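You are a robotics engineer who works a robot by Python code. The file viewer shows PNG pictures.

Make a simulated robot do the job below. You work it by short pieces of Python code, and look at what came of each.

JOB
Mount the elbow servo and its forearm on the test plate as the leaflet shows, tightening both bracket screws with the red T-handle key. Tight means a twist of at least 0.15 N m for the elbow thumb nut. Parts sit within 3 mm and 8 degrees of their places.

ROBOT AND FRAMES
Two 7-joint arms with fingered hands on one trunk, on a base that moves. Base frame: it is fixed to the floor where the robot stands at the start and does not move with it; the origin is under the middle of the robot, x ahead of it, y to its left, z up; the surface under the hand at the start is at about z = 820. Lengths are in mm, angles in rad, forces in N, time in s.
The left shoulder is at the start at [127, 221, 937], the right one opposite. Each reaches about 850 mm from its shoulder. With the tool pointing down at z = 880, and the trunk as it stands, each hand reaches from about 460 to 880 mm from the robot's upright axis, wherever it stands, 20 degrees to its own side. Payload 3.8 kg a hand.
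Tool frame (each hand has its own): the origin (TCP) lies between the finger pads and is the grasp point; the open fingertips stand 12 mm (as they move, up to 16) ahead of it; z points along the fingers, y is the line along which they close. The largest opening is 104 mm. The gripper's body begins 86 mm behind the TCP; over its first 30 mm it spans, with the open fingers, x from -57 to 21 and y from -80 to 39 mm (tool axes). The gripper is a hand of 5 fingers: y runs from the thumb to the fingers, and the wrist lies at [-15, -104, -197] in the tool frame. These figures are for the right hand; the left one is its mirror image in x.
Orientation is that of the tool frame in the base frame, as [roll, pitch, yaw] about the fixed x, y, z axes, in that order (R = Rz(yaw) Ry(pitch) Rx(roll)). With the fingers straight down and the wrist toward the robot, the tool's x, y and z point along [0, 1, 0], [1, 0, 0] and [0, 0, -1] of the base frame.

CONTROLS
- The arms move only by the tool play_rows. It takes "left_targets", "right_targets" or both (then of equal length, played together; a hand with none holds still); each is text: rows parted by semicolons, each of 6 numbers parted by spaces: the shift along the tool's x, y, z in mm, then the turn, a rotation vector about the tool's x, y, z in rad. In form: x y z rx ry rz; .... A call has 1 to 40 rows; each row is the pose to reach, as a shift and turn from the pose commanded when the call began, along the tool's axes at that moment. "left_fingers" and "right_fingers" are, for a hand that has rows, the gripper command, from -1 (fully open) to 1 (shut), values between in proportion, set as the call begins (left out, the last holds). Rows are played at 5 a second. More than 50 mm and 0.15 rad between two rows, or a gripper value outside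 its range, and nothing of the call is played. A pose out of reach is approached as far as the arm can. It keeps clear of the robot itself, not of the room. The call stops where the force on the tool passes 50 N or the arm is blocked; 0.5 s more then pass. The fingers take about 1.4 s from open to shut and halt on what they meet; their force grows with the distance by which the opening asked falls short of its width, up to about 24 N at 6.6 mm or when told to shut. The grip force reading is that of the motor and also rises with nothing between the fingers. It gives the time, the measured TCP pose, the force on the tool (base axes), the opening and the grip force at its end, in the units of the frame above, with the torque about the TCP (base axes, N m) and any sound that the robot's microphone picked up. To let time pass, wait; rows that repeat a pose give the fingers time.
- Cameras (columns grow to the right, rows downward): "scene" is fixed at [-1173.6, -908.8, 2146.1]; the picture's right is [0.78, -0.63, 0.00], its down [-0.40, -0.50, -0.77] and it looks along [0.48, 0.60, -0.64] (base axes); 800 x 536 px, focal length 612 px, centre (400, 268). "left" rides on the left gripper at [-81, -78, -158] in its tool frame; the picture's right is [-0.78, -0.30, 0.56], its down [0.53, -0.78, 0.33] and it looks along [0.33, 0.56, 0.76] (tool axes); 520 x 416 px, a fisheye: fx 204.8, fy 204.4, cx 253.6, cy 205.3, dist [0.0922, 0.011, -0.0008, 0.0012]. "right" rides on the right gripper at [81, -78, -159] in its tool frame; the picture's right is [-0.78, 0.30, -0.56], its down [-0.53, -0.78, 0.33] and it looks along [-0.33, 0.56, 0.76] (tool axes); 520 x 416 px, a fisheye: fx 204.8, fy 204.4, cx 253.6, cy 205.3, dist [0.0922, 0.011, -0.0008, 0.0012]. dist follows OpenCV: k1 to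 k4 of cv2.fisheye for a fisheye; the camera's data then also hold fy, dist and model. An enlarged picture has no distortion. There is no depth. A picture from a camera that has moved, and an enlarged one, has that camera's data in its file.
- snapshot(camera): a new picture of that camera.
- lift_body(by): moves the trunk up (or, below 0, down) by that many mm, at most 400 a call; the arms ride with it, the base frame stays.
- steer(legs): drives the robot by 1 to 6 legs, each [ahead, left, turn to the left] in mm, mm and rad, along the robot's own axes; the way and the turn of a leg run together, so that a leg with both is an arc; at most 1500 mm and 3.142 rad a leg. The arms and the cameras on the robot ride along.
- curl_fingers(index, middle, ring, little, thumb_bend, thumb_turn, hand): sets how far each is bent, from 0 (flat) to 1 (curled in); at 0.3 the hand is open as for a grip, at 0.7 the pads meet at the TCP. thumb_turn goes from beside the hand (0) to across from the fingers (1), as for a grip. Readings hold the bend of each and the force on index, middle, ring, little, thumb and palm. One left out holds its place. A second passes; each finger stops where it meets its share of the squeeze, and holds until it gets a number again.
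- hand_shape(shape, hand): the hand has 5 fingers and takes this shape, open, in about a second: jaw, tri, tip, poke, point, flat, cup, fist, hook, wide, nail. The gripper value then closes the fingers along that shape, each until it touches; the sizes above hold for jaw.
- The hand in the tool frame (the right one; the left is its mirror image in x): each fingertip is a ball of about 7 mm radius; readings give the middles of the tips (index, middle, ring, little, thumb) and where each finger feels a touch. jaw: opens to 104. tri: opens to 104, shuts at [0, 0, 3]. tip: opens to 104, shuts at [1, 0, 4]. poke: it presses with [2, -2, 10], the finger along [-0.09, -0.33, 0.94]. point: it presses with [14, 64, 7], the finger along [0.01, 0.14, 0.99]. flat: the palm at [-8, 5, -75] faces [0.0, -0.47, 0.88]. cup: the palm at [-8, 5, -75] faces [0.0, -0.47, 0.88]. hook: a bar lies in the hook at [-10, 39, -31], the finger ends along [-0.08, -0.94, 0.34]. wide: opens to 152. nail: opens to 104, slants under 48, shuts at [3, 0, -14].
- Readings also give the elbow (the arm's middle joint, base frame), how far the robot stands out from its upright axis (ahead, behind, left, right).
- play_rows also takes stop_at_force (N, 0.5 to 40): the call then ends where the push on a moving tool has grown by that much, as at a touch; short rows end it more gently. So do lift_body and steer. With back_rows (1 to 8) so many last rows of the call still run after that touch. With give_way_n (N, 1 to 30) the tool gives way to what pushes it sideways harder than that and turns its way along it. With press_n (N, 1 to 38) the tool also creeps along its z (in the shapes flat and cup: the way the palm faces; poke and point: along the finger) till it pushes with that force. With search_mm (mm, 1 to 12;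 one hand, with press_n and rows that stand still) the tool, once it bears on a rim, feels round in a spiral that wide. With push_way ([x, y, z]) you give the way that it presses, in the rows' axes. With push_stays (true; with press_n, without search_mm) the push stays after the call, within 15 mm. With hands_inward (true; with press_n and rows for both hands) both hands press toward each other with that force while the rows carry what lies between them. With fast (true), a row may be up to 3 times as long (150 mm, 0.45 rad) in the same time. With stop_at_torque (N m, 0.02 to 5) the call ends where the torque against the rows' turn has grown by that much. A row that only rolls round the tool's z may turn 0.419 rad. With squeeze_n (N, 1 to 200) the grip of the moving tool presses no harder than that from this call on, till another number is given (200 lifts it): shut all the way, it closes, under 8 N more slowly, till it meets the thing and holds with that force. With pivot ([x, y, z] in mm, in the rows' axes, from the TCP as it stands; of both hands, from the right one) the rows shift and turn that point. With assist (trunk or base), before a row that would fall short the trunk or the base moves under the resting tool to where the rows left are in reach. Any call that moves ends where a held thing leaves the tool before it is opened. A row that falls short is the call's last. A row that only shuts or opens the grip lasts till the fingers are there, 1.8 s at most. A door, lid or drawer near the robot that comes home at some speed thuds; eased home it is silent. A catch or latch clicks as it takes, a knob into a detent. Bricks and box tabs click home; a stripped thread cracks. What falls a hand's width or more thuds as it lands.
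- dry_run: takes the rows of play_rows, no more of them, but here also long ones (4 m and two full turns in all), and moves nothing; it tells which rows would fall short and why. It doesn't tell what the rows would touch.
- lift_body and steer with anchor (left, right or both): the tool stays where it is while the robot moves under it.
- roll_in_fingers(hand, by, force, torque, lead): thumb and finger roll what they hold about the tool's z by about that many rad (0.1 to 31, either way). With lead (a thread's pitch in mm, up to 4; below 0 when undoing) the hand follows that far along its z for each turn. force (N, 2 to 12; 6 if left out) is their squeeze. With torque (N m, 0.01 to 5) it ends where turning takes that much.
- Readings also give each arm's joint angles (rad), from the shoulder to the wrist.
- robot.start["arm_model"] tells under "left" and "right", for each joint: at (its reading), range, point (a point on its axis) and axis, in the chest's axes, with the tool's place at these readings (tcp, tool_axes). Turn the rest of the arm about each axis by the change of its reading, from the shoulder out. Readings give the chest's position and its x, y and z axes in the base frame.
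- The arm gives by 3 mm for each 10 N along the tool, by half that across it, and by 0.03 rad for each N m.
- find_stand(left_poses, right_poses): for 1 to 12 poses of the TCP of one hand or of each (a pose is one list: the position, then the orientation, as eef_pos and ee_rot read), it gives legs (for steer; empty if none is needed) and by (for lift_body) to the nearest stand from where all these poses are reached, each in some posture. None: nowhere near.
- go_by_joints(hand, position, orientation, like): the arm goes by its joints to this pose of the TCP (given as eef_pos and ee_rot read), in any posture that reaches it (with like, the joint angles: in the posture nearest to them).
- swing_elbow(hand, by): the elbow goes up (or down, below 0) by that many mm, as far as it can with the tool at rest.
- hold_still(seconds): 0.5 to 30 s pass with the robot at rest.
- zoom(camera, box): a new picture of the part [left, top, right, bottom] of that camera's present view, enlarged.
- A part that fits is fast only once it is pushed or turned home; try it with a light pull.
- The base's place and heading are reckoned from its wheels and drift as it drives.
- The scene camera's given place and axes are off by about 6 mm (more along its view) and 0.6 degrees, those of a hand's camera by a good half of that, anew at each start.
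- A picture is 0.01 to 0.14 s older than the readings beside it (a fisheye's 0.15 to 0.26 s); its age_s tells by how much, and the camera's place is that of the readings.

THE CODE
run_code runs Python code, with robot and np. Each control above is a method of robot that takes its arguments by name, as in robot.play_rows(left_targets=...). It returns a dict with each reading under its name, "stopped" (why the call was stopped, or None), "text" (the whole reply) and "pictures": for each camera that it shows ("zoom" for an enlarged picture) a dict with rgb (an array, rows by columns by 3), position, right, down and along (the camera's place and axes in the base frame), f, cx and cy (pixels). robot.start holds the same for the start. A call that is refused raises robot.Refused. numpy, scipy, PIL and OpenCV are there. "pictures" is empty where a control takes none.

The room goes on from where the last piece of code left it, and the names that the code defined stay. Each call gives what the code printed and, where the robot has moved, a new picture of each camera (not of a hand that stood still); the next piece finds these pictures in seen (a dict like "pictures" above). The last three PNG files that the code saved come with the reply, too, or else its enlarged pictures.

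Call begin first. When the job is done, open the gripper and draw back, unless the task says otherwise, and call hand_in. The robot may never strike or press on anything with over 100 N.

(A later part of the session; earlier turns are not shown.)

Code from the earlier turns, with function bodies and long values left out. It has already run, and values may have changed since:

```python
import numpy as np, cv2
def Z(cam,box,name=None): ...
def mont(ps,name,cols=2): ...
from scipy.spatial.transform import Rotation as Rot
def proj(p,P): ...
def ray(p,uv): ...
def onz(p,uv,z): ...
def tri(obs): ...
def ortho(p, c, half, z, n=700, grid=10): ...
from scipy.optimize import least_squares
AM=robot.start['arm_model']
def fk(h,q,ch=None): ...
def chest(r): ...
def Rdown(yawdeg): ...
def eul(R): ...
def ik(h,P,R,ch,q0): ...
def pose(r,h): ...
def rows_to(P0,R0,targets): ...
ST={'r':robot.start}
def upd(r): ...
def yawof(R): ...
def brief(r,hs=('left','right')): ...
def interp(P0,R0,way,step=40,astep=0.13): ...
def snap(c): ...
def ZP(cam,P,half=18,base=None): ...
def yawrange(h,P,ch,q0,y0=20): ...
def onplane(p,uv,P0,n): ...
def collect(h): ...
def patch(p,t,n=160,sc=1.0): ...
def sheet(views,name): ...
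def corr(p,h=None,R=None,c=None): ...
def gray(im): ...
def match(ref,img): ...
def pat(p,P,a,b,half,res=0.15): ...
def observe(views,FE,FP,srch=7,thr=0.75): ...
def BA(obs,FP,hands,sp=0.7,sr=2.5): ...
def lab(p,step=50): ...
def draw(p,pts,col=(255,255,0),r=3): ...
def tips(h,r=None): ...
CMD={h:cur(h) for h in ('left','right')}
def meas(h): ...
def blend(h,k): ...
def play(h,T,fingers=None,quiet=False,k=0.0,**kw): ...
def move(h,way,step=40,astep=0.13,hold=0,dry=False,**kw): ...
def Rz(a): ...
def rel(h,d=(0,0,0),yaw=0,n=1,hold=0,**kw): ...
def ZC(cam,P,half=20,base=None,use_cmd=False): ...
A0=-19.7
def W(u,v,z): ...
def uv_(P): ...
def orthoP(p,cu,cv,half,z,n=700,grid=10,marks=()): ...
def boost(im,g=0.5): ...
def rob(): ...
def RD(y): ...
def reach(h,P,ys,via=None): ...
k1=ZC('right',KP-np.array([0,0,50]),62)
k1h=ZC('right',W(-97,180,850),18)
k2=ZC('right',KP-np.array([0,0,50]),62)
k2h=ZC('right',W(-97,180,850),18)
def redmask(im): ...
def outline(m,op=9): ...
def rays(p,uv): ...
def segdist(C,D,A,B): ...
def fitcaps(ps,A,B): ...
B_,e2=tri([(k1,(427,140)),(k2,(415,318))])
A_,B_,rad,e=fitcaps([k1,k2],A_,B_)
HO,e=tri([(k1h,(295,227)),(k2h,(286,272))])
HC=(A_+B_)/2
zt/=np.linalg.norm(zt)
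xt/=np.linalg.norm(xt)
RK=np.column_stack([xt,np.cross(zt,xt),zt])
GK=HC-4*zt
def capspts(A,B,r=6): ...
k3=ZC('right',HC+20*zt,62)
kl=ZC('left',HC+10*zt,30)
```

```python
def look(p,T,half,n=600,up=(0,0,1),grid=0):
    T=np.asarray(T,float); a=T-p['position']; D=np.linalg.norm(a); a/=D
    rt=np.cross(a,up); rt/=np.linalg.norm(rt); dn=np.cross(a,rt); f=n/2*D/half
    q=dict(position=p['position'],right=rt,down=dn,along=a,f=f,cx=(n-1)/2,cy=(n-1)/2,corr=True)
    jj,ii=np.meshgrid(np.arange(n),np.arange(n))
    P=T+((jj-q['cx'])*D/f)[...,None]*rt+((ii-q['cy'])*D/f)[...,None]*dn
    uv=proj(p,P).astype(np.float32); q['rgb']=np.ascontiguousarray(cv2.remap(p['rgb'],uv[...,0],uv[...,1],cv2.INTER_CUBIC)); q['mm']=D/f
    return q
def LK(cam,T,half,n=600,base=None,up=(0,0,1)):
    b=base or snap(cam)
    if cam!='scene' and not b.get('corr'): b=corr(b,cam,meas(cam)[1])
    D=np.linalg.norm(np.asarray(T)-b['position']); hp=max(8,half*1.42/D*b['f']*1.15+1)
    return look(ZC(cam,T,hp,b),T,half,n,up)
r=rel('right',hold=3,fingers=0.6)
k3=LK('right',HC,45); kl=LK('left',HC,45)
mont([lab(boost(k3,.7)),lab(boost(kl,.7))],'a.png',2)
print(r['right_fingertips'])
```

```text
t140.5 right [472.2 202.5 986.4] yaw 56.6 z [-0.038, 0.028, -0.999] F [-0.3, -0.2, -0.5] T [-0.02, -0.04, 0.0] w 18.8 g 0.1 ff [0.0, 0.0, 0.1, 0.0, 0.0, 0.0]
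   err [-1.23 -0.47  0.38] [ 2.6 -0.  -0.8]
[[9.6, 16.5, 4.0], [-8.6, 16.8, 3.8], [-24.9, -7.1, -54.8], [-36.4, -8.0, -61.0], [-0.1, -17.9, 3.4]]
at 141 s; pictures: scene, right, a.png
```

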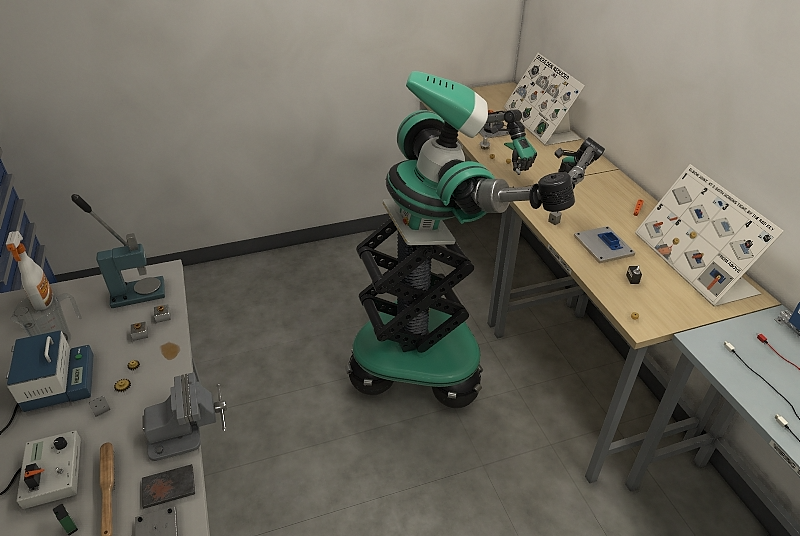

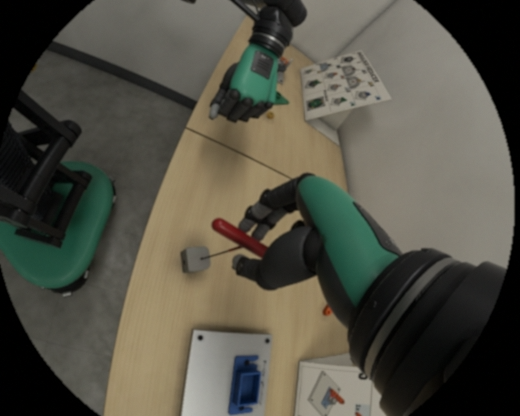

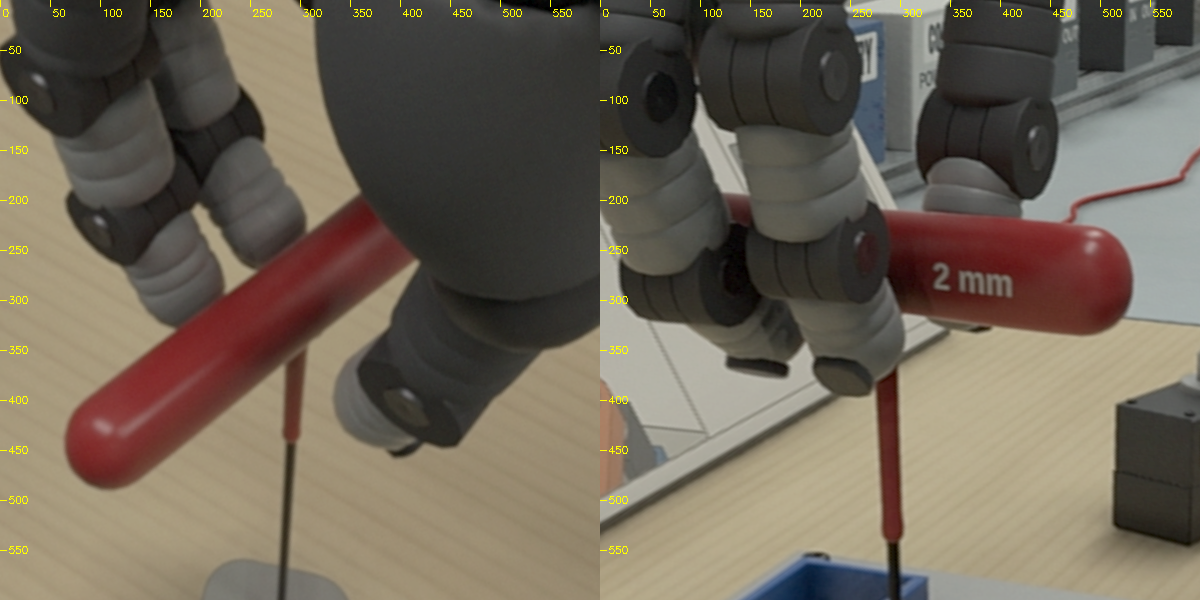

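```python
Pm,Rm=meas('right')
def T_(X): return Rm.T@(X-Pm)
for nm,a,c in [('cap',(108,447),(478,280)),('index',(180,283),(257,340)),('middle',(263,224),(155,315)),('sleeve',(292,440),(292,540))]:
    X,e=tri([(k3,a),(kl,c)]); print(nm,uv_(X),T_(X),np.round(e,2))
print(uv_(kl['position']),kl['mm'],uv_(k3['position']),k3['mm'])
print(kl['along'],kl['right'])
kw=LK('left',HC-np.array([0,0,40]),110); mont([lab(boost(kw,.7))],'a.png',1)
```

```text
cap [-120.31  186.    988.51] [34.57  0.81 -0.49] [3.11 3.11]
index [-89.84 196.9  979.45] [ 7.15 18.6   7.34] [1.96 1.96]
middle [-72.35 192.8  979.67] [-10.78  18.75   6.27] [3.14 3.14]
sleeve [-87.27 177.99 943.01] [-1.52  0.74 43.37] [2.43 2.43]
[-223.23  483.45 1060.9 ] 0.15 [-178.51  119.62 1149.24] 0.15
[ 0.08 -0.97 -0.23] [-1.   -0.08  0.  ]
Traceback (most recent call last):
  File "code32", line 14, in LK
    return look(ZC(cam,T,hp,b),T,half,n,up)
                ~~^^^^^^^^^^^^
  File "code19", line 6, in ZC
    return corr(ZP(cam,P,half,b))
                ~~^^^^^^^^^^^^^^
  File "code5", line 47, in ZP
    z=Z(cam,[round(u-half),round(v-half),round(u+half),round(v+half)])
  File "code2", line 2, in Z
    r=robot.zoom(camera=cam,box=[int(b) for b in box]); p=r['pictures']['zoom']
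Refused: -5 is not a number from 0 to 416
at 141 s; pictures: none, as the robot has not moved
```

```python
def ZP(cam,P,half=18,base=None):
    p=base or snap(cam); u,v=proj(p,P); Wd,Hh=(800,536) if cam=='scene' else (520,416)
    half=min(half,u,v,Wd-u,Hh-v); assert half>3,(u,v)
    z=Z(cam,[round(u-half),round(v-half),round(u+half),round(v+half)])
    if cam!='scene':
        z['tcp'],z['R']=meas(cam); z['cam']=cam
    return z
r=rel('right',-7*zt+1.0*RK[:,1],n=2,hold=2)
k3=LK('right',HC,45); kl=LK('left',HC,45)
mont([lab(boost(k3,.7)),lab(boost(kl,.7))],'a.png',2)
```

```text
t141.4 right [472.6 202.8 993.5] yaw 56.6 z [-0.038, 0.028, -0.999] F [-0.3, 0.0, 0.2] T [0.02, 0.0, 0.04] w 18.9 g 0.0 ff [0.0, 0.0, 0.0, 0.0, 0.0, 0.0]
   err [-1.65 -0.83  0.49] [ 2.6 -0.  -0.8]
at 141 s; pictures: scene, right, a.png
```

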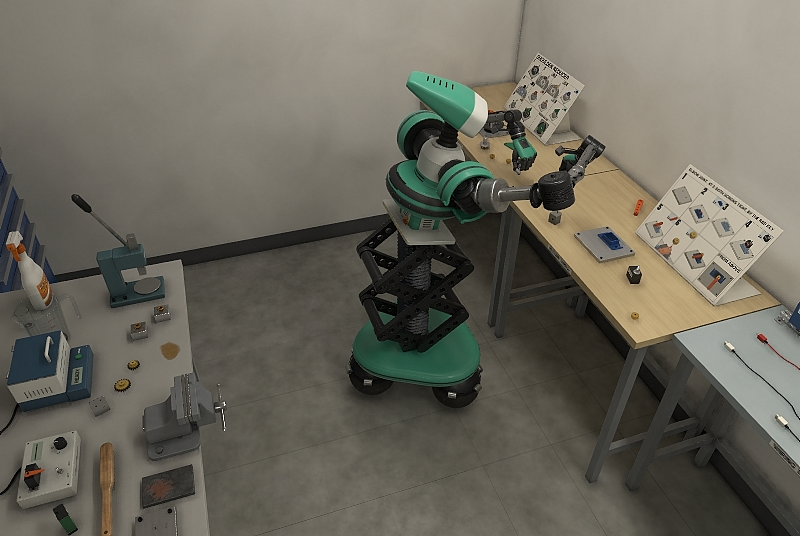

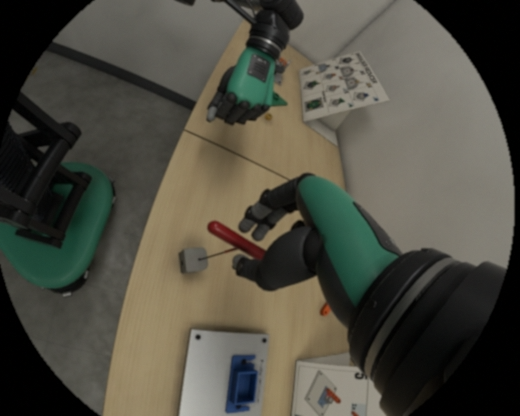

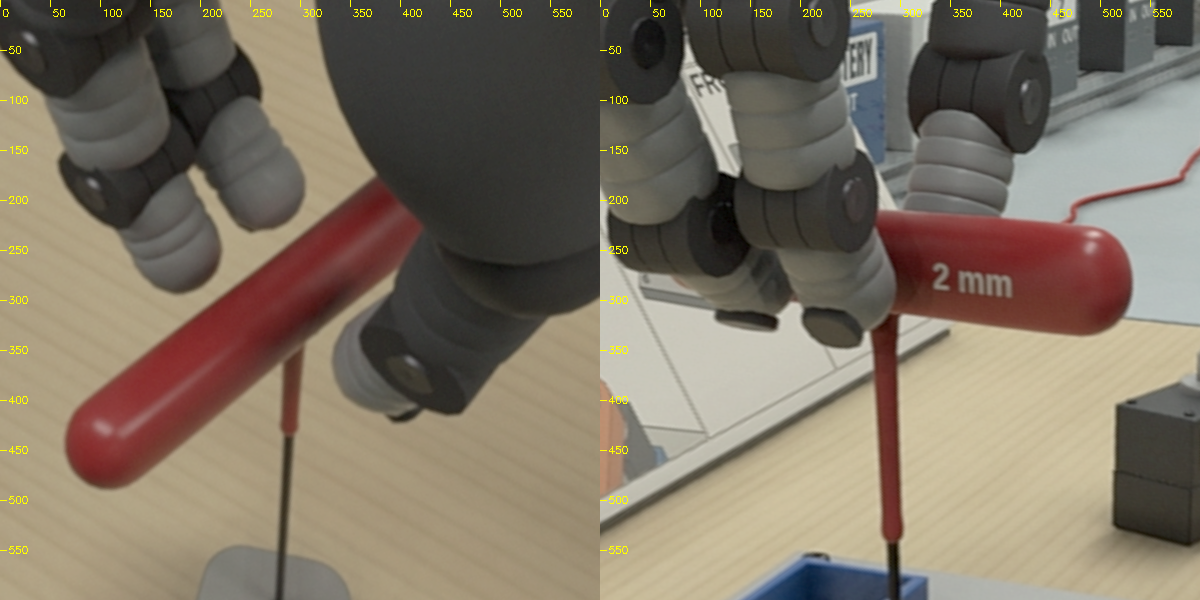

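```python
r=rel('right',hold=3,fingers=1,squeeze_n=5); print(r['right_fingertips'])
r=rel('right',hold=4,fingers=1,squeeze_n=200); print(r['right_fingertips'])
KHOME=(CMD['right'][0].copy(),CMD['right'][1].copy(),list(ST['r']['robot x, y, heading']))
k3=LK('right',HC,45); kl=LK('left',HC,45)
mont([lab(boost(k3,.7)),lab(boost(kl,.7))],'a.png',2)
```

```text
t143.2 right [472.4 202.8 993.3] yaw 56.6 z [-0.038, 0.028, -0.999] F [0.0, -1.0, -0.4] T [0.01, -0.01, 0.04] w 5.5 g 5.6 ff [3.4, 2.8, 0.1, 0.1, 6.5, 0.0]
   err [-1.85 -0.83  0.29] [ 2.6 -0.  -0.8]
[[10.1, 8.7, 4.7], [-8.4, 11.5, 3.6], [-23.6, -7.5, -62.4], [-36.3, -7.1, -67.9], [0.5, -13.5, 3.5]]
t144.3 right [472.5 202.9 993.4] yaw 56.6 z [-0.038, 0.028, -0.999] F [-0.1, 1.2, 0.5] T [0.0, -0.04, -0.02] w 3.0 g 24.2 ff [13.0, 12.0, 0.0, 0.0, 24.8, 0.1]
   err [-1.75 -0.73  0.39] [ 2.6 -0.  -0.8]
[[10.4, 7.6, 4.9], [-7.9, 10.4, 3.9], [-25.2, -5.2, -64.7], [-37.0, -4.8, -70.6], [-0.4, -12.5, 3.5]]
at 144 s; pictures: scene, right, a.png
```

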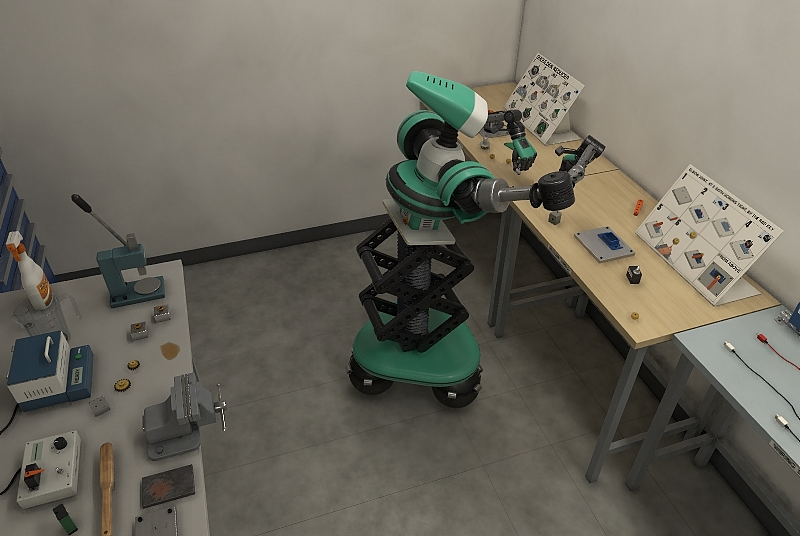

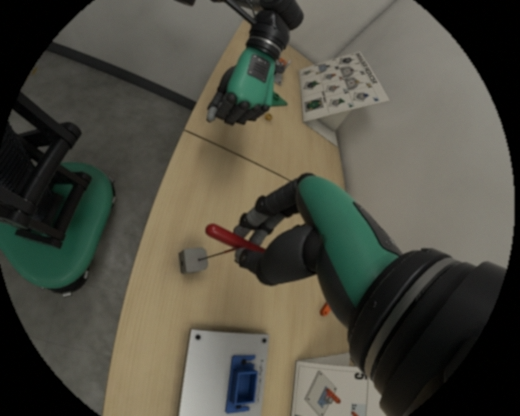

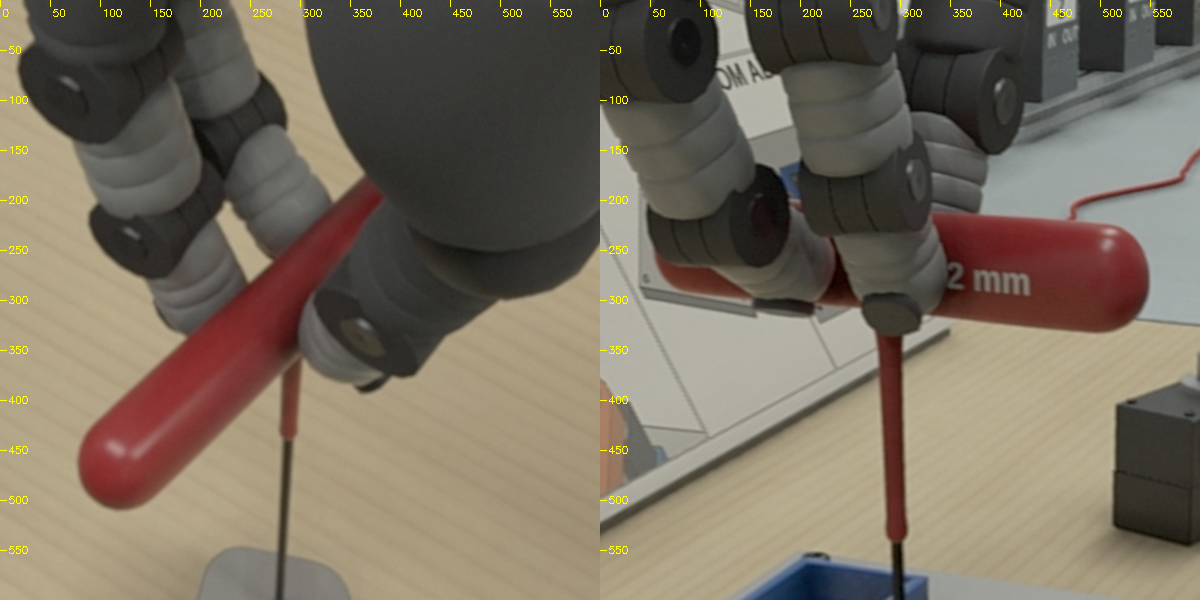

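```python
hk0=LK('right',HO,25); hl0=LK('left',HO,25)
r=rel('right',-15*zt,n=5,stop_at_force=4)
hl1=LK('left',HO,40)
if not r['stopped']: r=rel('right',-25*zt,n=5,stop_at_force=4,hold=2)
hk=LK('right',HO,25); hl=LK('left',HO,40)
mont([lab(boost(x,.7)) for x in (hl0,hl1,hk,hl)],'a.png',2)
```

```text
t145.8 right [ 474.4  201.8 1009.3] yaw 56.6 z [-0.039, 0.029, -0.999] F [0.9, 1.0, 0.1] T [0.04, -0.04, 0.0] w 3.7 g 23.9 ff [15.9, 6.3, 0.0, 0.0, 21.5, 0.0]
   err [-0.41 -1.44  1.3 ] [ 3.7  1.6 -0.8]
t147.6 right [ 475.1  202.9 1033.8] yaw 56.6 z [-0.038, 0.028, -0.999] F [0.2, -0.1, 0.3] T [-0.01, 0.0, 0.01] w 3.6 g 24.2 ff [12.3, 12.6, 0.0, 0.0, 23.1, 0.0]
   err [-0.66  0.29  0.83] [ 2.6 -0.  -0.8]
at 148 s; pictures: scene, right, a.png
```

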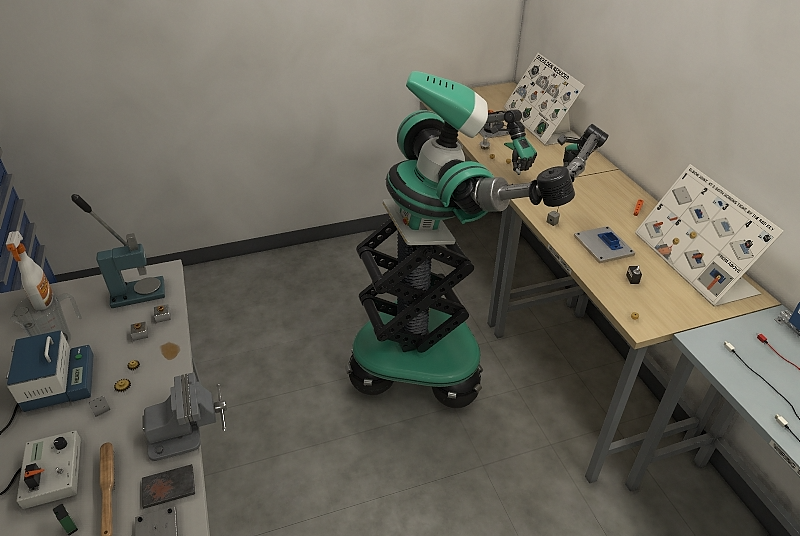

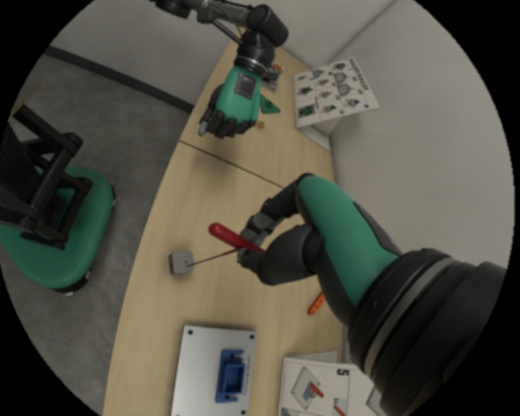

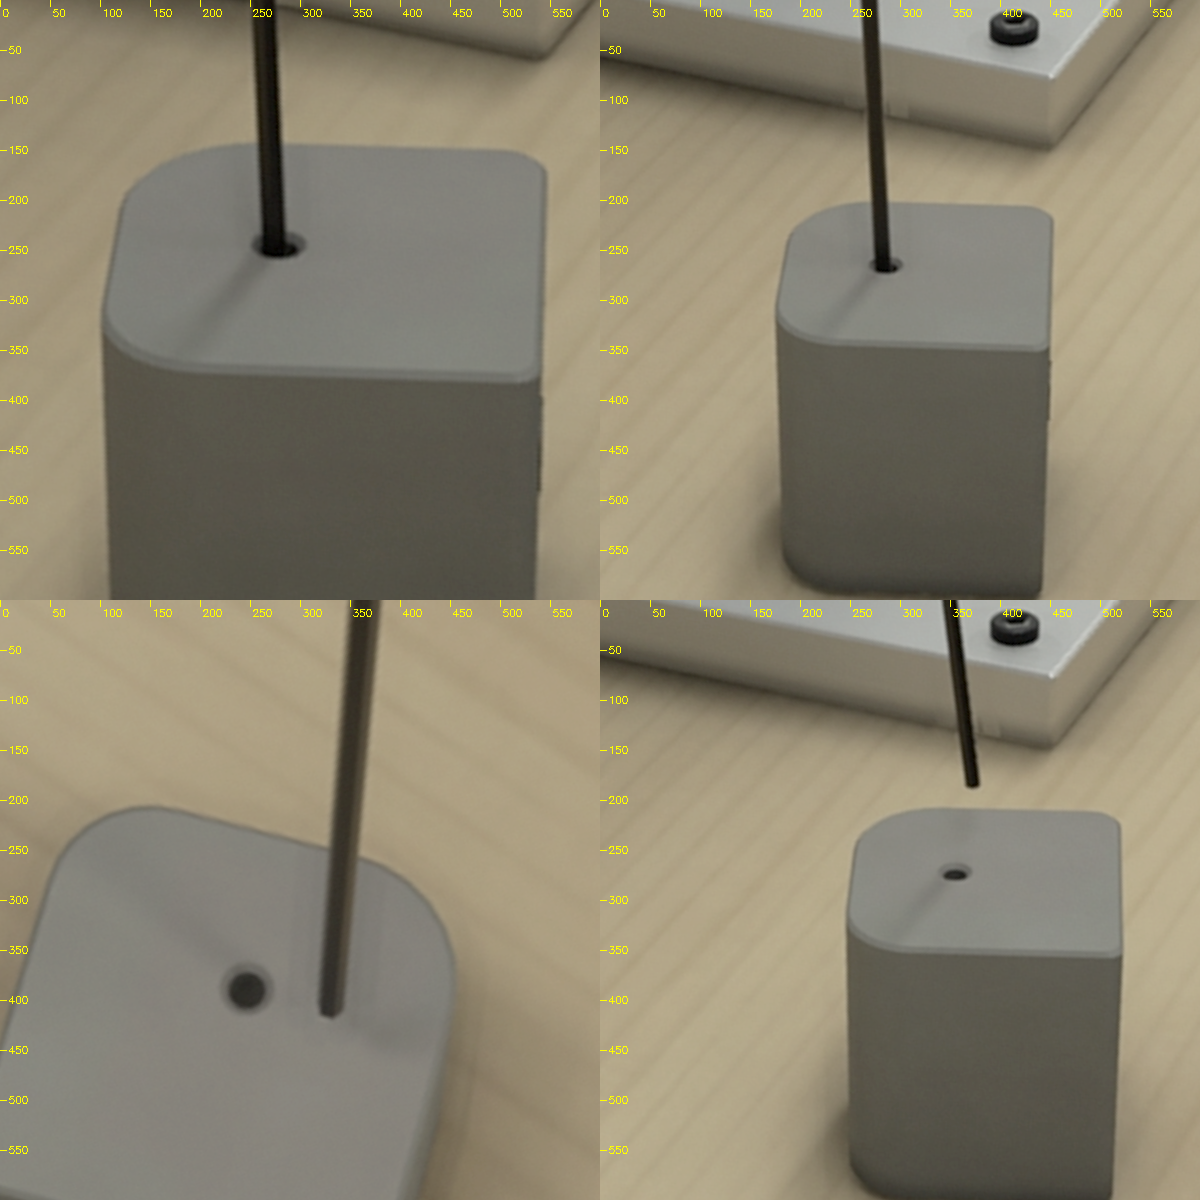

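```python
def toolcam(p):
    q=dict(p); R=p['R']; q['position']=R.T@(p['position']-p['tcp'])
    for k in ('right','down','along'): q[k]=R.T@p[k]
    return q
ims=[]
TT=HO+np.array([0,0,8])
for i in range(3):
    ims+= [lab(boost(LK('left',TT,30,400),.7)),lab(boost(LK('left',HC-40*zt,45,400),.7)),lab(boost(LK('right',HC-40*zt,45,400),.7))]
    r=upd(robot.hold_still(seconds=3)); brief(r,('right',)); print(r['right_fingertips'])
mont(ims,'a.png',3)
```

```text
t150.6 right [ 475.1  203.  1033.7] yaw 56.6 z [-0.038, 0.028, -0.999] F [-1.1, 0.3, -0.7] T [0.02, -0.01, 0.02] w 2.6 g 23.8 ff [10.0, 12.0, 0.0, 0.0, 21.4, 0.1]
[[9.5, 7.7, 4.5], [-9.9, 10.5, 5.1], [-25.2, -5.2, -64.7], [-37.0, -4.8, -70.6], [-4.7, -10.5, 2.2]]
t153.6 right [ 475.1  203.  1033.8] yaw 56.6 z [-0.038, 0.028, -0.999] F [0.0, 0.1, 0.5] T [0.01, -0.02, -0.02] w 0.0 g 23.5 ff [0.0, 0.0, 0.0, 0.0, 0.1, 0.0]
heard thud
[[9.3, -3.5, 1.7], [-10.3, -7.9, -2.1], [-25.2, -5.2, -64.7], [-37.0, -4.8, -70.6], [-0.1, 14.2, -6.6]]
t156.6 right [ 475.1  203.  1033.8] yaw 56.6 z [-0.038, 0.028, -0.999] F [-1.3, 0.0, 0.6] T [0.0, -0.02, 0.0] w 0.0 g 24.4 ff [0.0, 0.0, 0.0, 0.0, 0.0, 0.0]
[[8.1, -4.4, 0.9], [-9.7, -6.6, -3.1], [-25.2, -5.2, -64.7], [-37.0, -4.8, -70.6], [-0.7, 15.1, -7.9]]
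at 157 s; pictures: scene, right, a.png
```

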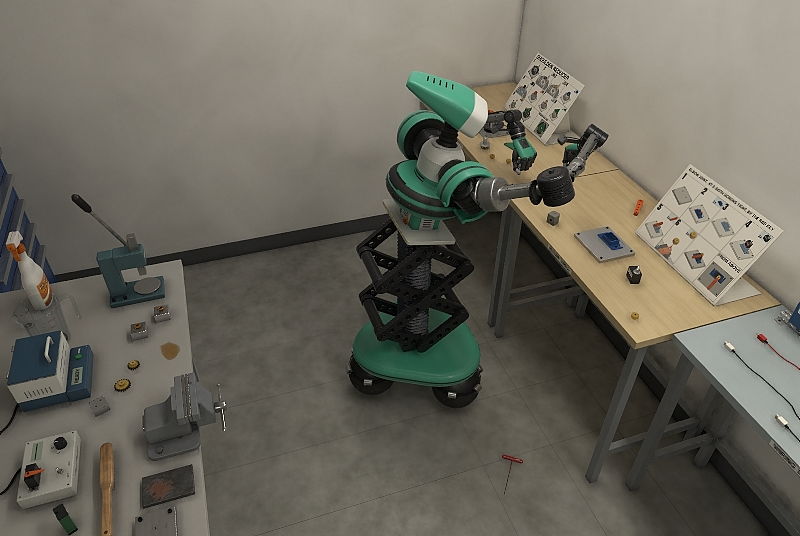

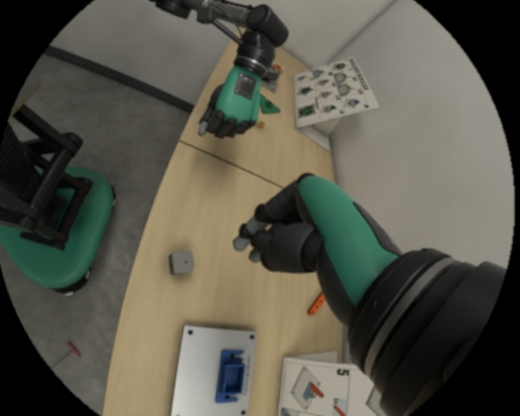

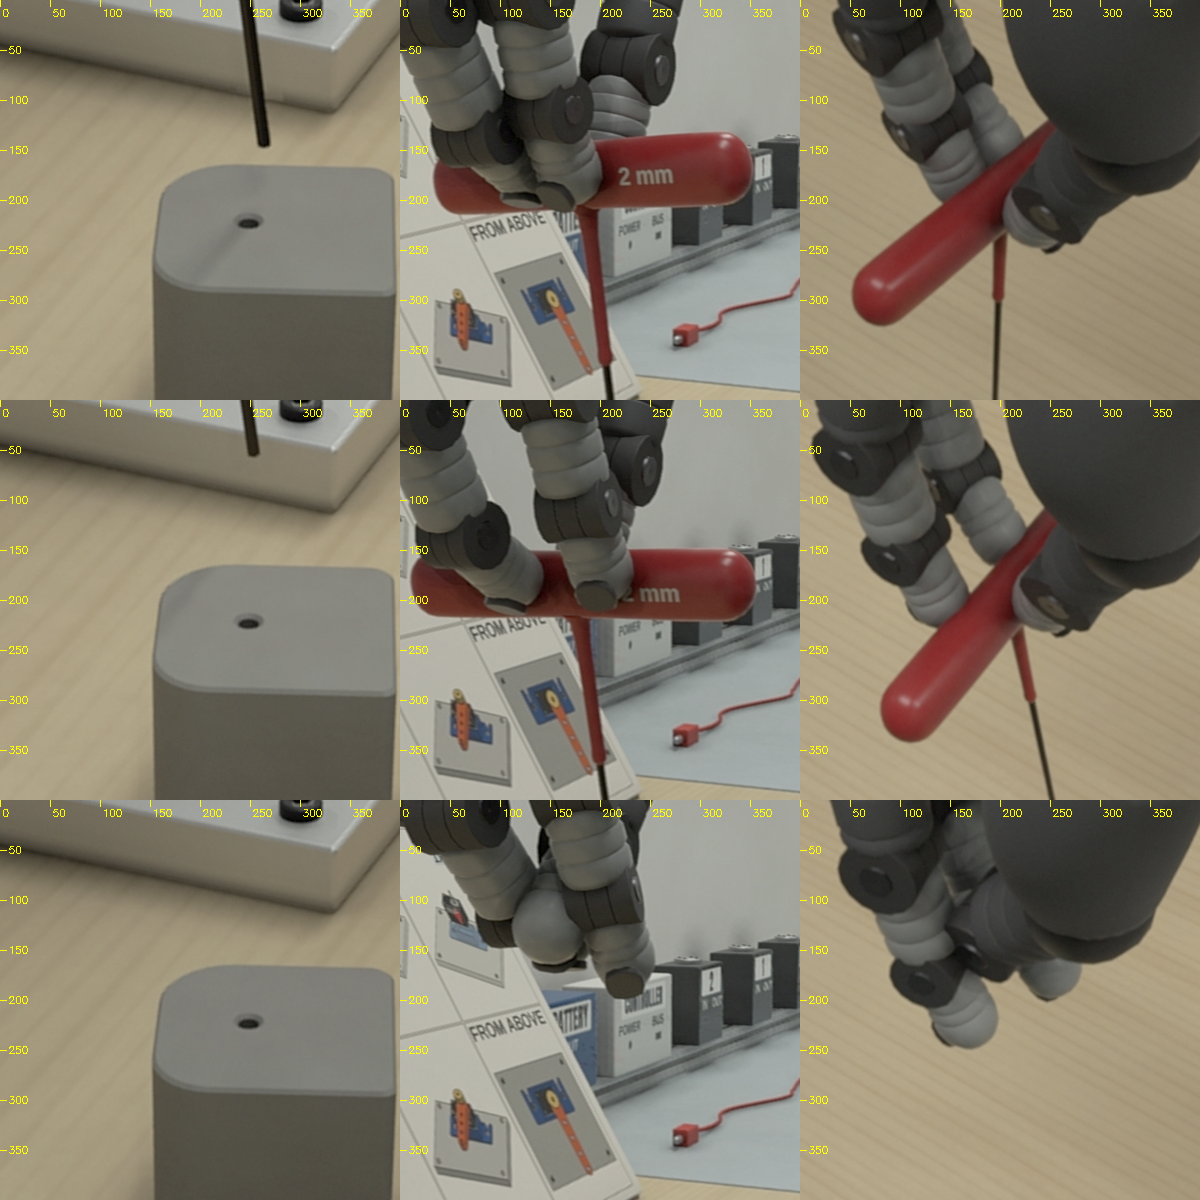

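```python
sc=snap('scene'); zs=Z('scene',[485,440,545,505],'a.png')
Kf=onz(sc,(512,460),7); Kt=onz(sc,(505,494),1); print(Kf,uv_(Kf),Kt,uv_(Kt))
for h in ('right','left'):
    m=AM[h]; pts=np.array(m['point']); print(h,[round(float(np.linalg.norm(pts[i+1]-pts[i])),1) for i in range(6)],np.linalg.norm(np.array(m['tcp'])-pts[6]))
for z in (10,30,60,100,150):
    for R in (Rdown(0),Rdown(0)@Rot.from_euler('x',27,degrees=True).as_matrix()):
        try:
            r=robot.find_stand(right_poses=[[Kf[0],Kf[1],z]+[float(a) for a in eul(R)]]); print(z,r['text'][:300])
        except Exception as e: print(z,'ERR',e)
```

```text
[  43.85 -105.97    7.  ] [-386.27 -257.76    7.  ] [ -81.87 -188.67    1.  ] [-476.75 -378.01    1.  ]
right [69.0, 87.6, 206.6, 109.0, 223.1, 54.9] 169.7615975419647
left [69.1, 87.6, 206.5, 109.1, 223.0, 55.0] 169.81534088532757
10 legs: None
by: None
10 legs: None
by: None
30 legs: None
by: None
30 legs: None
by: None
60 legs: None
by: None
60 legs: None
by: None
100 legs: None
by: None
100 legs: None
by: None
150 legs: None
by: None
150 legs: None
by: None
at 157 s; pictures: scene, a.png
```

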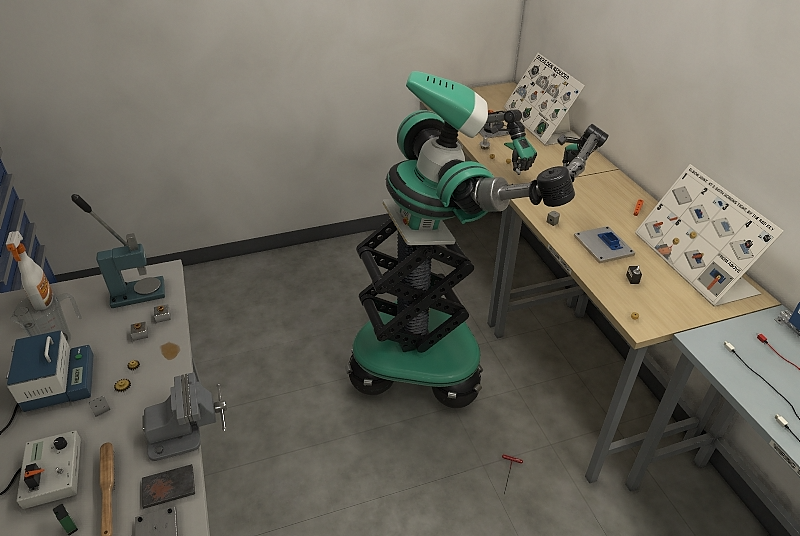

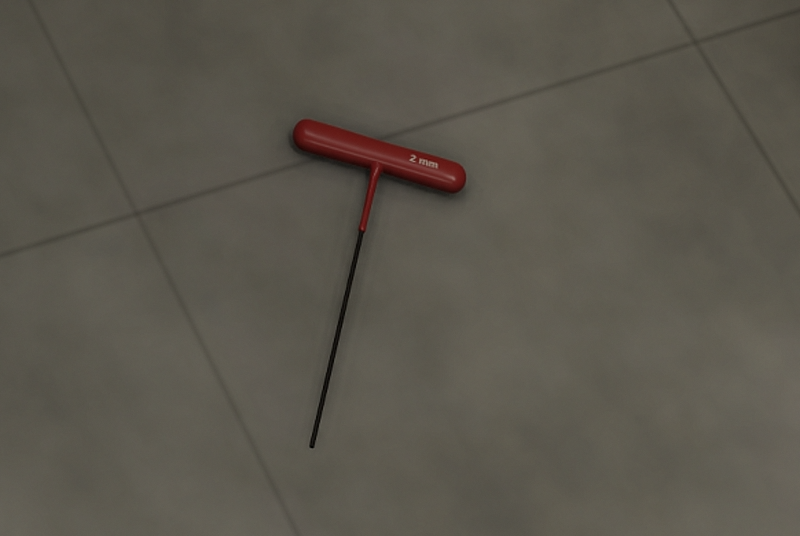

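```python
from scipy.optimize import minimize
m=AM['right']; rg=np.array(m['range']); S0=np.array(m['point'][1])
WR=np.array([-15,-104,-197.])
def far(pt):
    best=None
    for t in range(8):
        q0=rg[:,0]+np.random.rand(7)*(rg[:,1]-rg[:,0]); q0[3]=0.2
        def f(q):
            P,R,_=fk('right',q); return -np.linalg.norm(P+R@pt-S0)
        s=minimize(f,q0,bounds=rg,method='L-BFGS-B')
        if best is None or s.fun<best.fun: best=s
    return -best.fun,best.x
for nm,pt in [('wrist',WR),('tcp',np.zeros(3)),('open',np.array([-11,59,4.])),('flat',np.array([-11,106,-19.]))]:
    print(nm,*far(pt))
zb=Z('scene',[330,300,500,420],'a.png')
bR=snap('right'); bL=snap('left')
x,y,hd=ST['r']['robot x, y, heading']; print(x,y,hd)
def orthoR(p,half,z,n=600,c=(0,0)):
    x,y,hd=ST['r']['robot x, y, heading']; s=2*half/n; jj,ii=np.meshgrid(np.arange(n),np.arange(n))
    a=c[0]+half-(ii+.5)*s; b_=c[1]+half-(jj+.5)*s
    P=np.stack([x+a*np.cos(hd)-b_*np.sin(hd),y+a*np.sin(hd)+b_*np.cos(hd),np.full(a.shape,float(z))],-1)
    uv=proj(p,P).astype(np.float32); im=np.ascontiguousarray(cv2.remap(p['rgb'],uv[...,0],uv[...,1],cv2.INTER_CUBIC))
    g=100 if half>200 else 20
    for t in np.arange(np.ceil((c[0]-half)/g)*g,c[0]+half,g):
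        i=int((c[0]+half-t)/s); cv2.line(im,(0,i),(n if half>200 else 10,i),(200,200,0),1); cv2.putText(im,'%d'%t,(2,i-2),0,.4,(255,255,0),1)
    for t in np.arange(np.ceil((c[1]-half)/g)*g,c[1]+half,g):
        j=int((c[1]+half-t)/s); cv2.line(im,(j,0),(j,n if half>200 else 10),(200,200,0),1); cv2.putText(im,'%d'%t,(j+2,22),0,.4,(255,255,0),1)
    return im
mont([boost(orthoR(zb,450,200),.7),boost(orthoR(bR,450,200),.7),boost(orthoR(bL,450,200),.7),boost(orthoR(zb,450,0),.7)],'b.png')
```

```text
wrist 623.5141285681021 [ 2.97  2.57  2.03  0.19 -0.98  0.52 -2.94]
tcp 846.666484281162 [ 2.97  2.57  2.03  0.19  2.37  0.23 -0.77]
open 882.266316699277 [ 2.97  2.57 -2.57  0.19 -0.45 -0.07 -1.36]
flat 898.8110003294219 [ 2.97  2.57  2.05  0.19 -1.02 -0.26 -0.29]
37.5 483.2 -0.338
at 157 s; pictures: a.png, b.png
```

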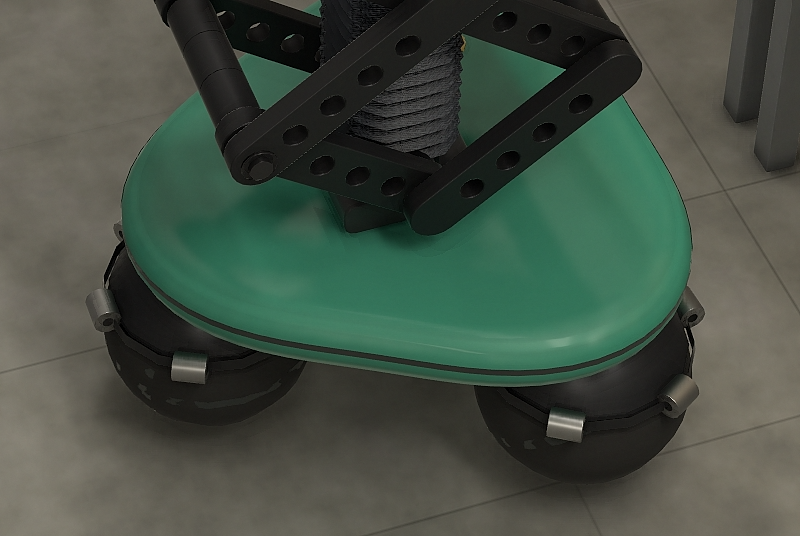

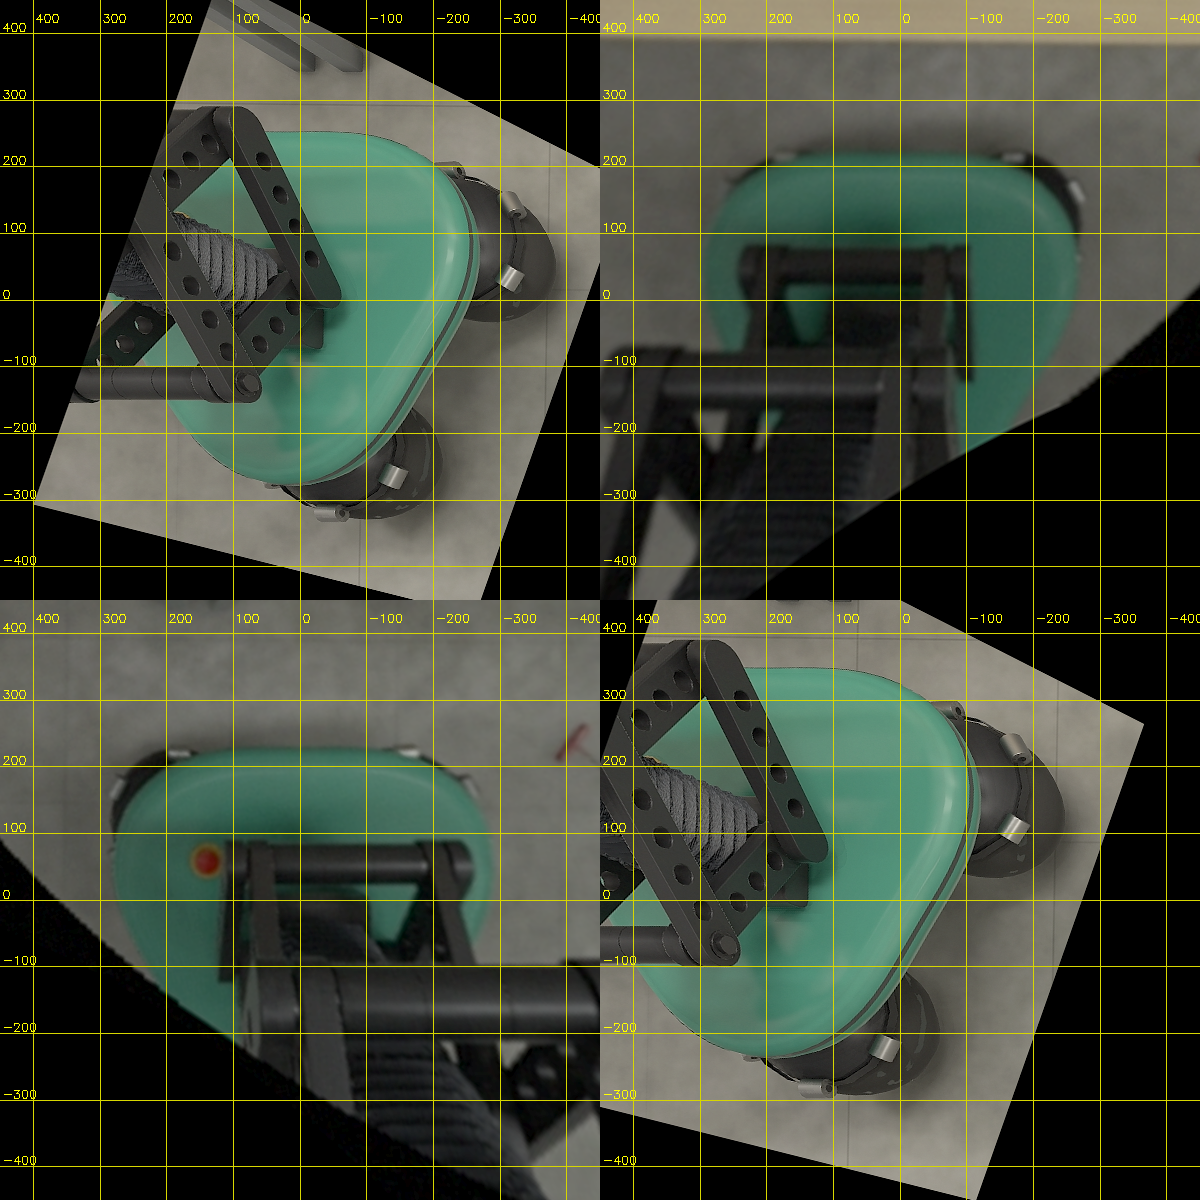

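```python
r=rel('right',(0,0,30),hold=3,fingers=-1,squeeze_n=8)
def dist(t): return np.round(np.linalg.norm(np.array(t)-WR,axis=1),0).tolist()
for shp in ('wide','flat','cup','point','hook','jaw'):
    r=upd(robot.hand_shape(shape=shp,hand='right')); print(shp,r['right_bend'],r['right_fingertips'],dist(r['right_fingertips']))
CU={}
for bnd in (0,0.05,0.1,0.15,0.2,0.25,0.3,0.35,0.4,0.5,0.6,0.7,0.8,1.0):
    r=upd(robot.curl_fingers(index=bnd,middle=bnd,ring=bnd,little=bnd,thumb_bend=0.1,thumb_turn=0.3,hand='right'))
    CU[bnd]=np.array(r['right_fingertips']); print(bnd,r['right_bend'],r['right_fingertips'][:4],dist(r['right_fingertips']))
r=upd(robot.curl_fingers(index=0,middle=0,ring=0,little=0,hand='right'))
for tt in (0,0.5,0.8,1):
    for tb in (0,0.3,0.6,0.8,1):
        r=upd(robot.curl_fingers(thumb_bend=tb,thumb_turn=tt,hand='right')); print(tt,tb,r['right_fingertips'][4],dist(r['right_fingertips'])[4])
```

```text
t157.8 right [ 474.4  201.8 1062.5] yaw 56.6 z [-0.038, 0.028, -0.999] F [0.5, 0.1, -0.5] T [-0.01, -0.02, 0.01] w 98.3 g 0.2 ff [0.1, 0.0, 0.0, 0.0, 0.1, 0.1]
   err [-1.36 -0.81 -0.47] [ 2.6 -0.  -0.8]
wide [0.15, 0.17, 0.17, 0.15, 0.0, 1.0] [[6.2, 81.0, -13.4], [-10.9, 81.3, -12.5], [-29.5, 78.0, -13.3], [-47.3, 69.3, -27.9], [0.1, -83.0, -13.9]] [262.0, 262.0, 259.0, 244.0, 185.0]
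flat [0.01, 0.01, 0.02, 0.0, 0.32, 0.07] [[11.4, 96.3, -23.8], [-9.4, 104.8, -19.1], [-32.1, 95.6, -21.5], [-53.9, 75.3, -34.7], [55.4, 48.8, -46.0]] [266.0, 274.0, 266.0, 245.0, 226.0]
cup [0.0, 0.0, 0.0, 0.0, 0.71, 0.14] [[18.6, 98.1, -27.8], [-9.7, 106.7, -20.4], [-38.4, 100.8, -28.4], [-62.6, 76.4, -37.5], [52.1, 43.0, -37.2]] [266.0, 275.0, 266.0, 245.0, 227.0]
point [0.26, 0.96, 0.96, 0.95, 0.98, 0.6] [[16.0, 66.6, -2.4], [-10.0, -7.7, -52.4], [-25.2, -10.5, -57.8], [-38.4, -9.9, -60.1], [17.5, 32.4, -25.6]] [261.0, 174.0, 168.0, 168.0, 221.0]
hook [0.56, 0.48, 0.56, 0.62, 0.77, 0.14] [[8.5, 35.6, -14.8], [-9.9, 41.0, -7.8], [-29.3, 33.4, -15.1], [-48.7, 25.2, -29.3], [49.3, 48.7, -42.1]] [231.0, 238.0, 228.0, 214.0, 227.0]
jaw [0.32, 0.31, 0.33, 0.33, 0.32, 0.91] [[5.5, 57.7, 3.5], [-11.0, 58.1, 2.7], [-27.0, 55.5, 0.2], [-44.3, 54.4, -18.0], [5.4, -54.7, 2.7]] [258.0, 257.0, 254.0, 241.0, 207.0]
0 [0.24, 0.18, 0.18, 0.21, 0.3, 0.85] [[9.0, 67.9, -1.4], [-11.2, 78.5, -1.9], [-31.3, 76.0, -8.0], [-48.1, 63.3, -23.2]] [262.0, 267.0, 262.0, 243.0, 200.0]
0.05 [0.13, 0.12, 0.06, 0.19, 0.12, 0.8] [[9.4, 80.4, -8.7], [-10.9, 90.3, -8.0], [-30.3, 91.5, -16.9], [-49.1, 64.5, -25.5]] [265.0, 271.0, 266.0, 243.0, 195.0]
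0.1 [0.1, 0.1, 0.09, 0.12, 0.17, 0.7] [[10.4, 83.2, -12.0], [-11.2, 92.3, -7.9], [-31.3, 86.6, -12.8], [-50.7, 70.6, -28.5]] [264.0, 273.0, 266.0, 245.0, 197.0]
0.15 [0.14, 0.15, 0.15, 0.15, 0.12, 0.62] [[7.9, 80.1, -9.1], [-10.5, 84.3, -2.6], [-30.0, 80.3, -9.2], [-48.3, 66.6, -27.5]] [264.0, 271.0, 264.0, 243.0, 195.0]
0.2 [0.2, 0.2, 0.2, 0.19, 0.07, 0.55] [[8.1, 73.1, -4.3], [-11.2, 76.8, -0.6], [-28.6, 74.3, -4.2], [-47.3, 64.9, -24.1]] [263.0, 267.0, 263.0, 244.0, 192.0]
0.25 [0.25, 0.25, 0.25, 0.3, 0.1, 0.41] [[7.0, 67.0, -1.6], [-10.9, 68.1, 2.2], [-27.9, 66.9, -2.0], [-44.6, 58.0, -20.2]] [261.0, 263.0, 260.0, 242.0, 190.0]
0.3 [0.3, 0.3, 0.3, 0.37, 0.08, 0.31] [[6.7, 59.1, 3.0], [-11.6, 58.7, 3.1], [-28.4, 59.5, 0.3], [-42.4, 51.8, -16.9]] [259.0, 258.0, 257.0, 240.0, 188.0]
0.35 [0.33, 0.35, 0.35, 0.39, 0.14, 0.28] [[5.8, 53.3, 4.8], [-11.1, 52.8, 4.4], [-27.7, 53.1, 0.0], [-41.9, 49.0, -14.7]] [257.0, 255.0, 252.0, 240.0, 188.0]
0.4 [0.33, 0.4, 0.4, 0.42, 0.12, 0.28] [[6.6, 52.7, 4.8], [-10.4, 45.8, 3.9], [-28.0, 47.1, 0.1], [-42.0, 46.5, -14.2]] [256.0, 251.0, 249.0, 238.0, 187.0]
0.5 [0.38, 0.5, 0.5, 0.49, 0.12, 0.28] [[7.3, 45.6, 6.1], [-11.0, 33.5, 4.2], [-27.0, 33.9, 0.0], [-42.8, 37.1, -12.1]] [253.0, 244.0, 241.0, 234.0, 186.0]
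0.6 [0.52, 0.59, 0.59, 0.59, 0.11, 0.28] [[6.9, 27.7, 6.9], [-10.7, 21.9, 3.9], [-26.7, 21.8, 1.1], [-42.1, 24.0, -11.4]] [244.0, 237.0, 235.0, 227.0, 186.0]
0.7 [0.61, 0.66, 0.66, 0.69, 0.1, 0.28] [[7.0, 15.8, 6.3], [-10.6, 12.1, 4.3], [-27.5, 11.8, 1.0], [-43.4, 10.5, -11.9]] [237.0, 232.0, 230.0, 219.0, 186.0]
0.8 [0.74, 0.76, 0.75, 0.75, 0.1, 0.28] [[5.4, -0.4, -0.2], [-9.5, -4.9, -6.1], [-25.4, -5.4, -6.4], [-37.3, -2.0, -17.2]] [223.0, 215.0, 215.0, 208.0, 186.0]
1.0 [0.78, 0.83, 0.81, 0.82, 0.1, 0.28] [[4.1, -10.2, -8.2], [-10.0, -17.7, -19.6], [-24.0, -19.1, -18.6], [-32.9, -15.1, -28.2]] [212.0, 197.0, 198.0, 192.0, 186.0]
0 0 [97.1, -59.4, -61.0] 182.0
0 0.3 [105.8, -34.7, -65.4] 192.0
0 0.6 [103.3, -8.3, -67.9] 200.0
0 0.8 [92.6, 15.0, -62.5] 209.0
0 1 [81.6, 29.6, -58.3] 215.0
0.5 0 [90.6, -21.3, -37.1] 209.0
0.5 0.3 [84.1, -50.6, -31.8] 200.0
0.5 0.6 [68.6, -42.2, -15.1] 210.0
0.5 0.8 [60.5, -10.7, -9.3] 223.0
0.5 1 [52.4, 13.6, -15.1] 227.0
0.8 0 [67.6, -15.0, -14.3] 219.0
0.8 0.3 [65.8, -51.5, -15.6] 205.0
0.8 0.6 [39.2, -48.8, -1.4] 210.0
0.8 0.8 [25.3, -19.6, 5.2] 223.0
0.8 1 [23.5, 6.4, -2.5] 227.0
1 0 [30.6, -20.2, 3.9] 222.0
1 0.3 [11.4, -53.0, 4.2] 209.0
1 0.6 [-4.5, -43.5, 5.4] 212.0
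1 0.8 [-1.2, -17.1, 5.7] 221.0
1 1 [2.8, 1.1, 2.4] 226.0
at 210 s; pictures: scene, right
```

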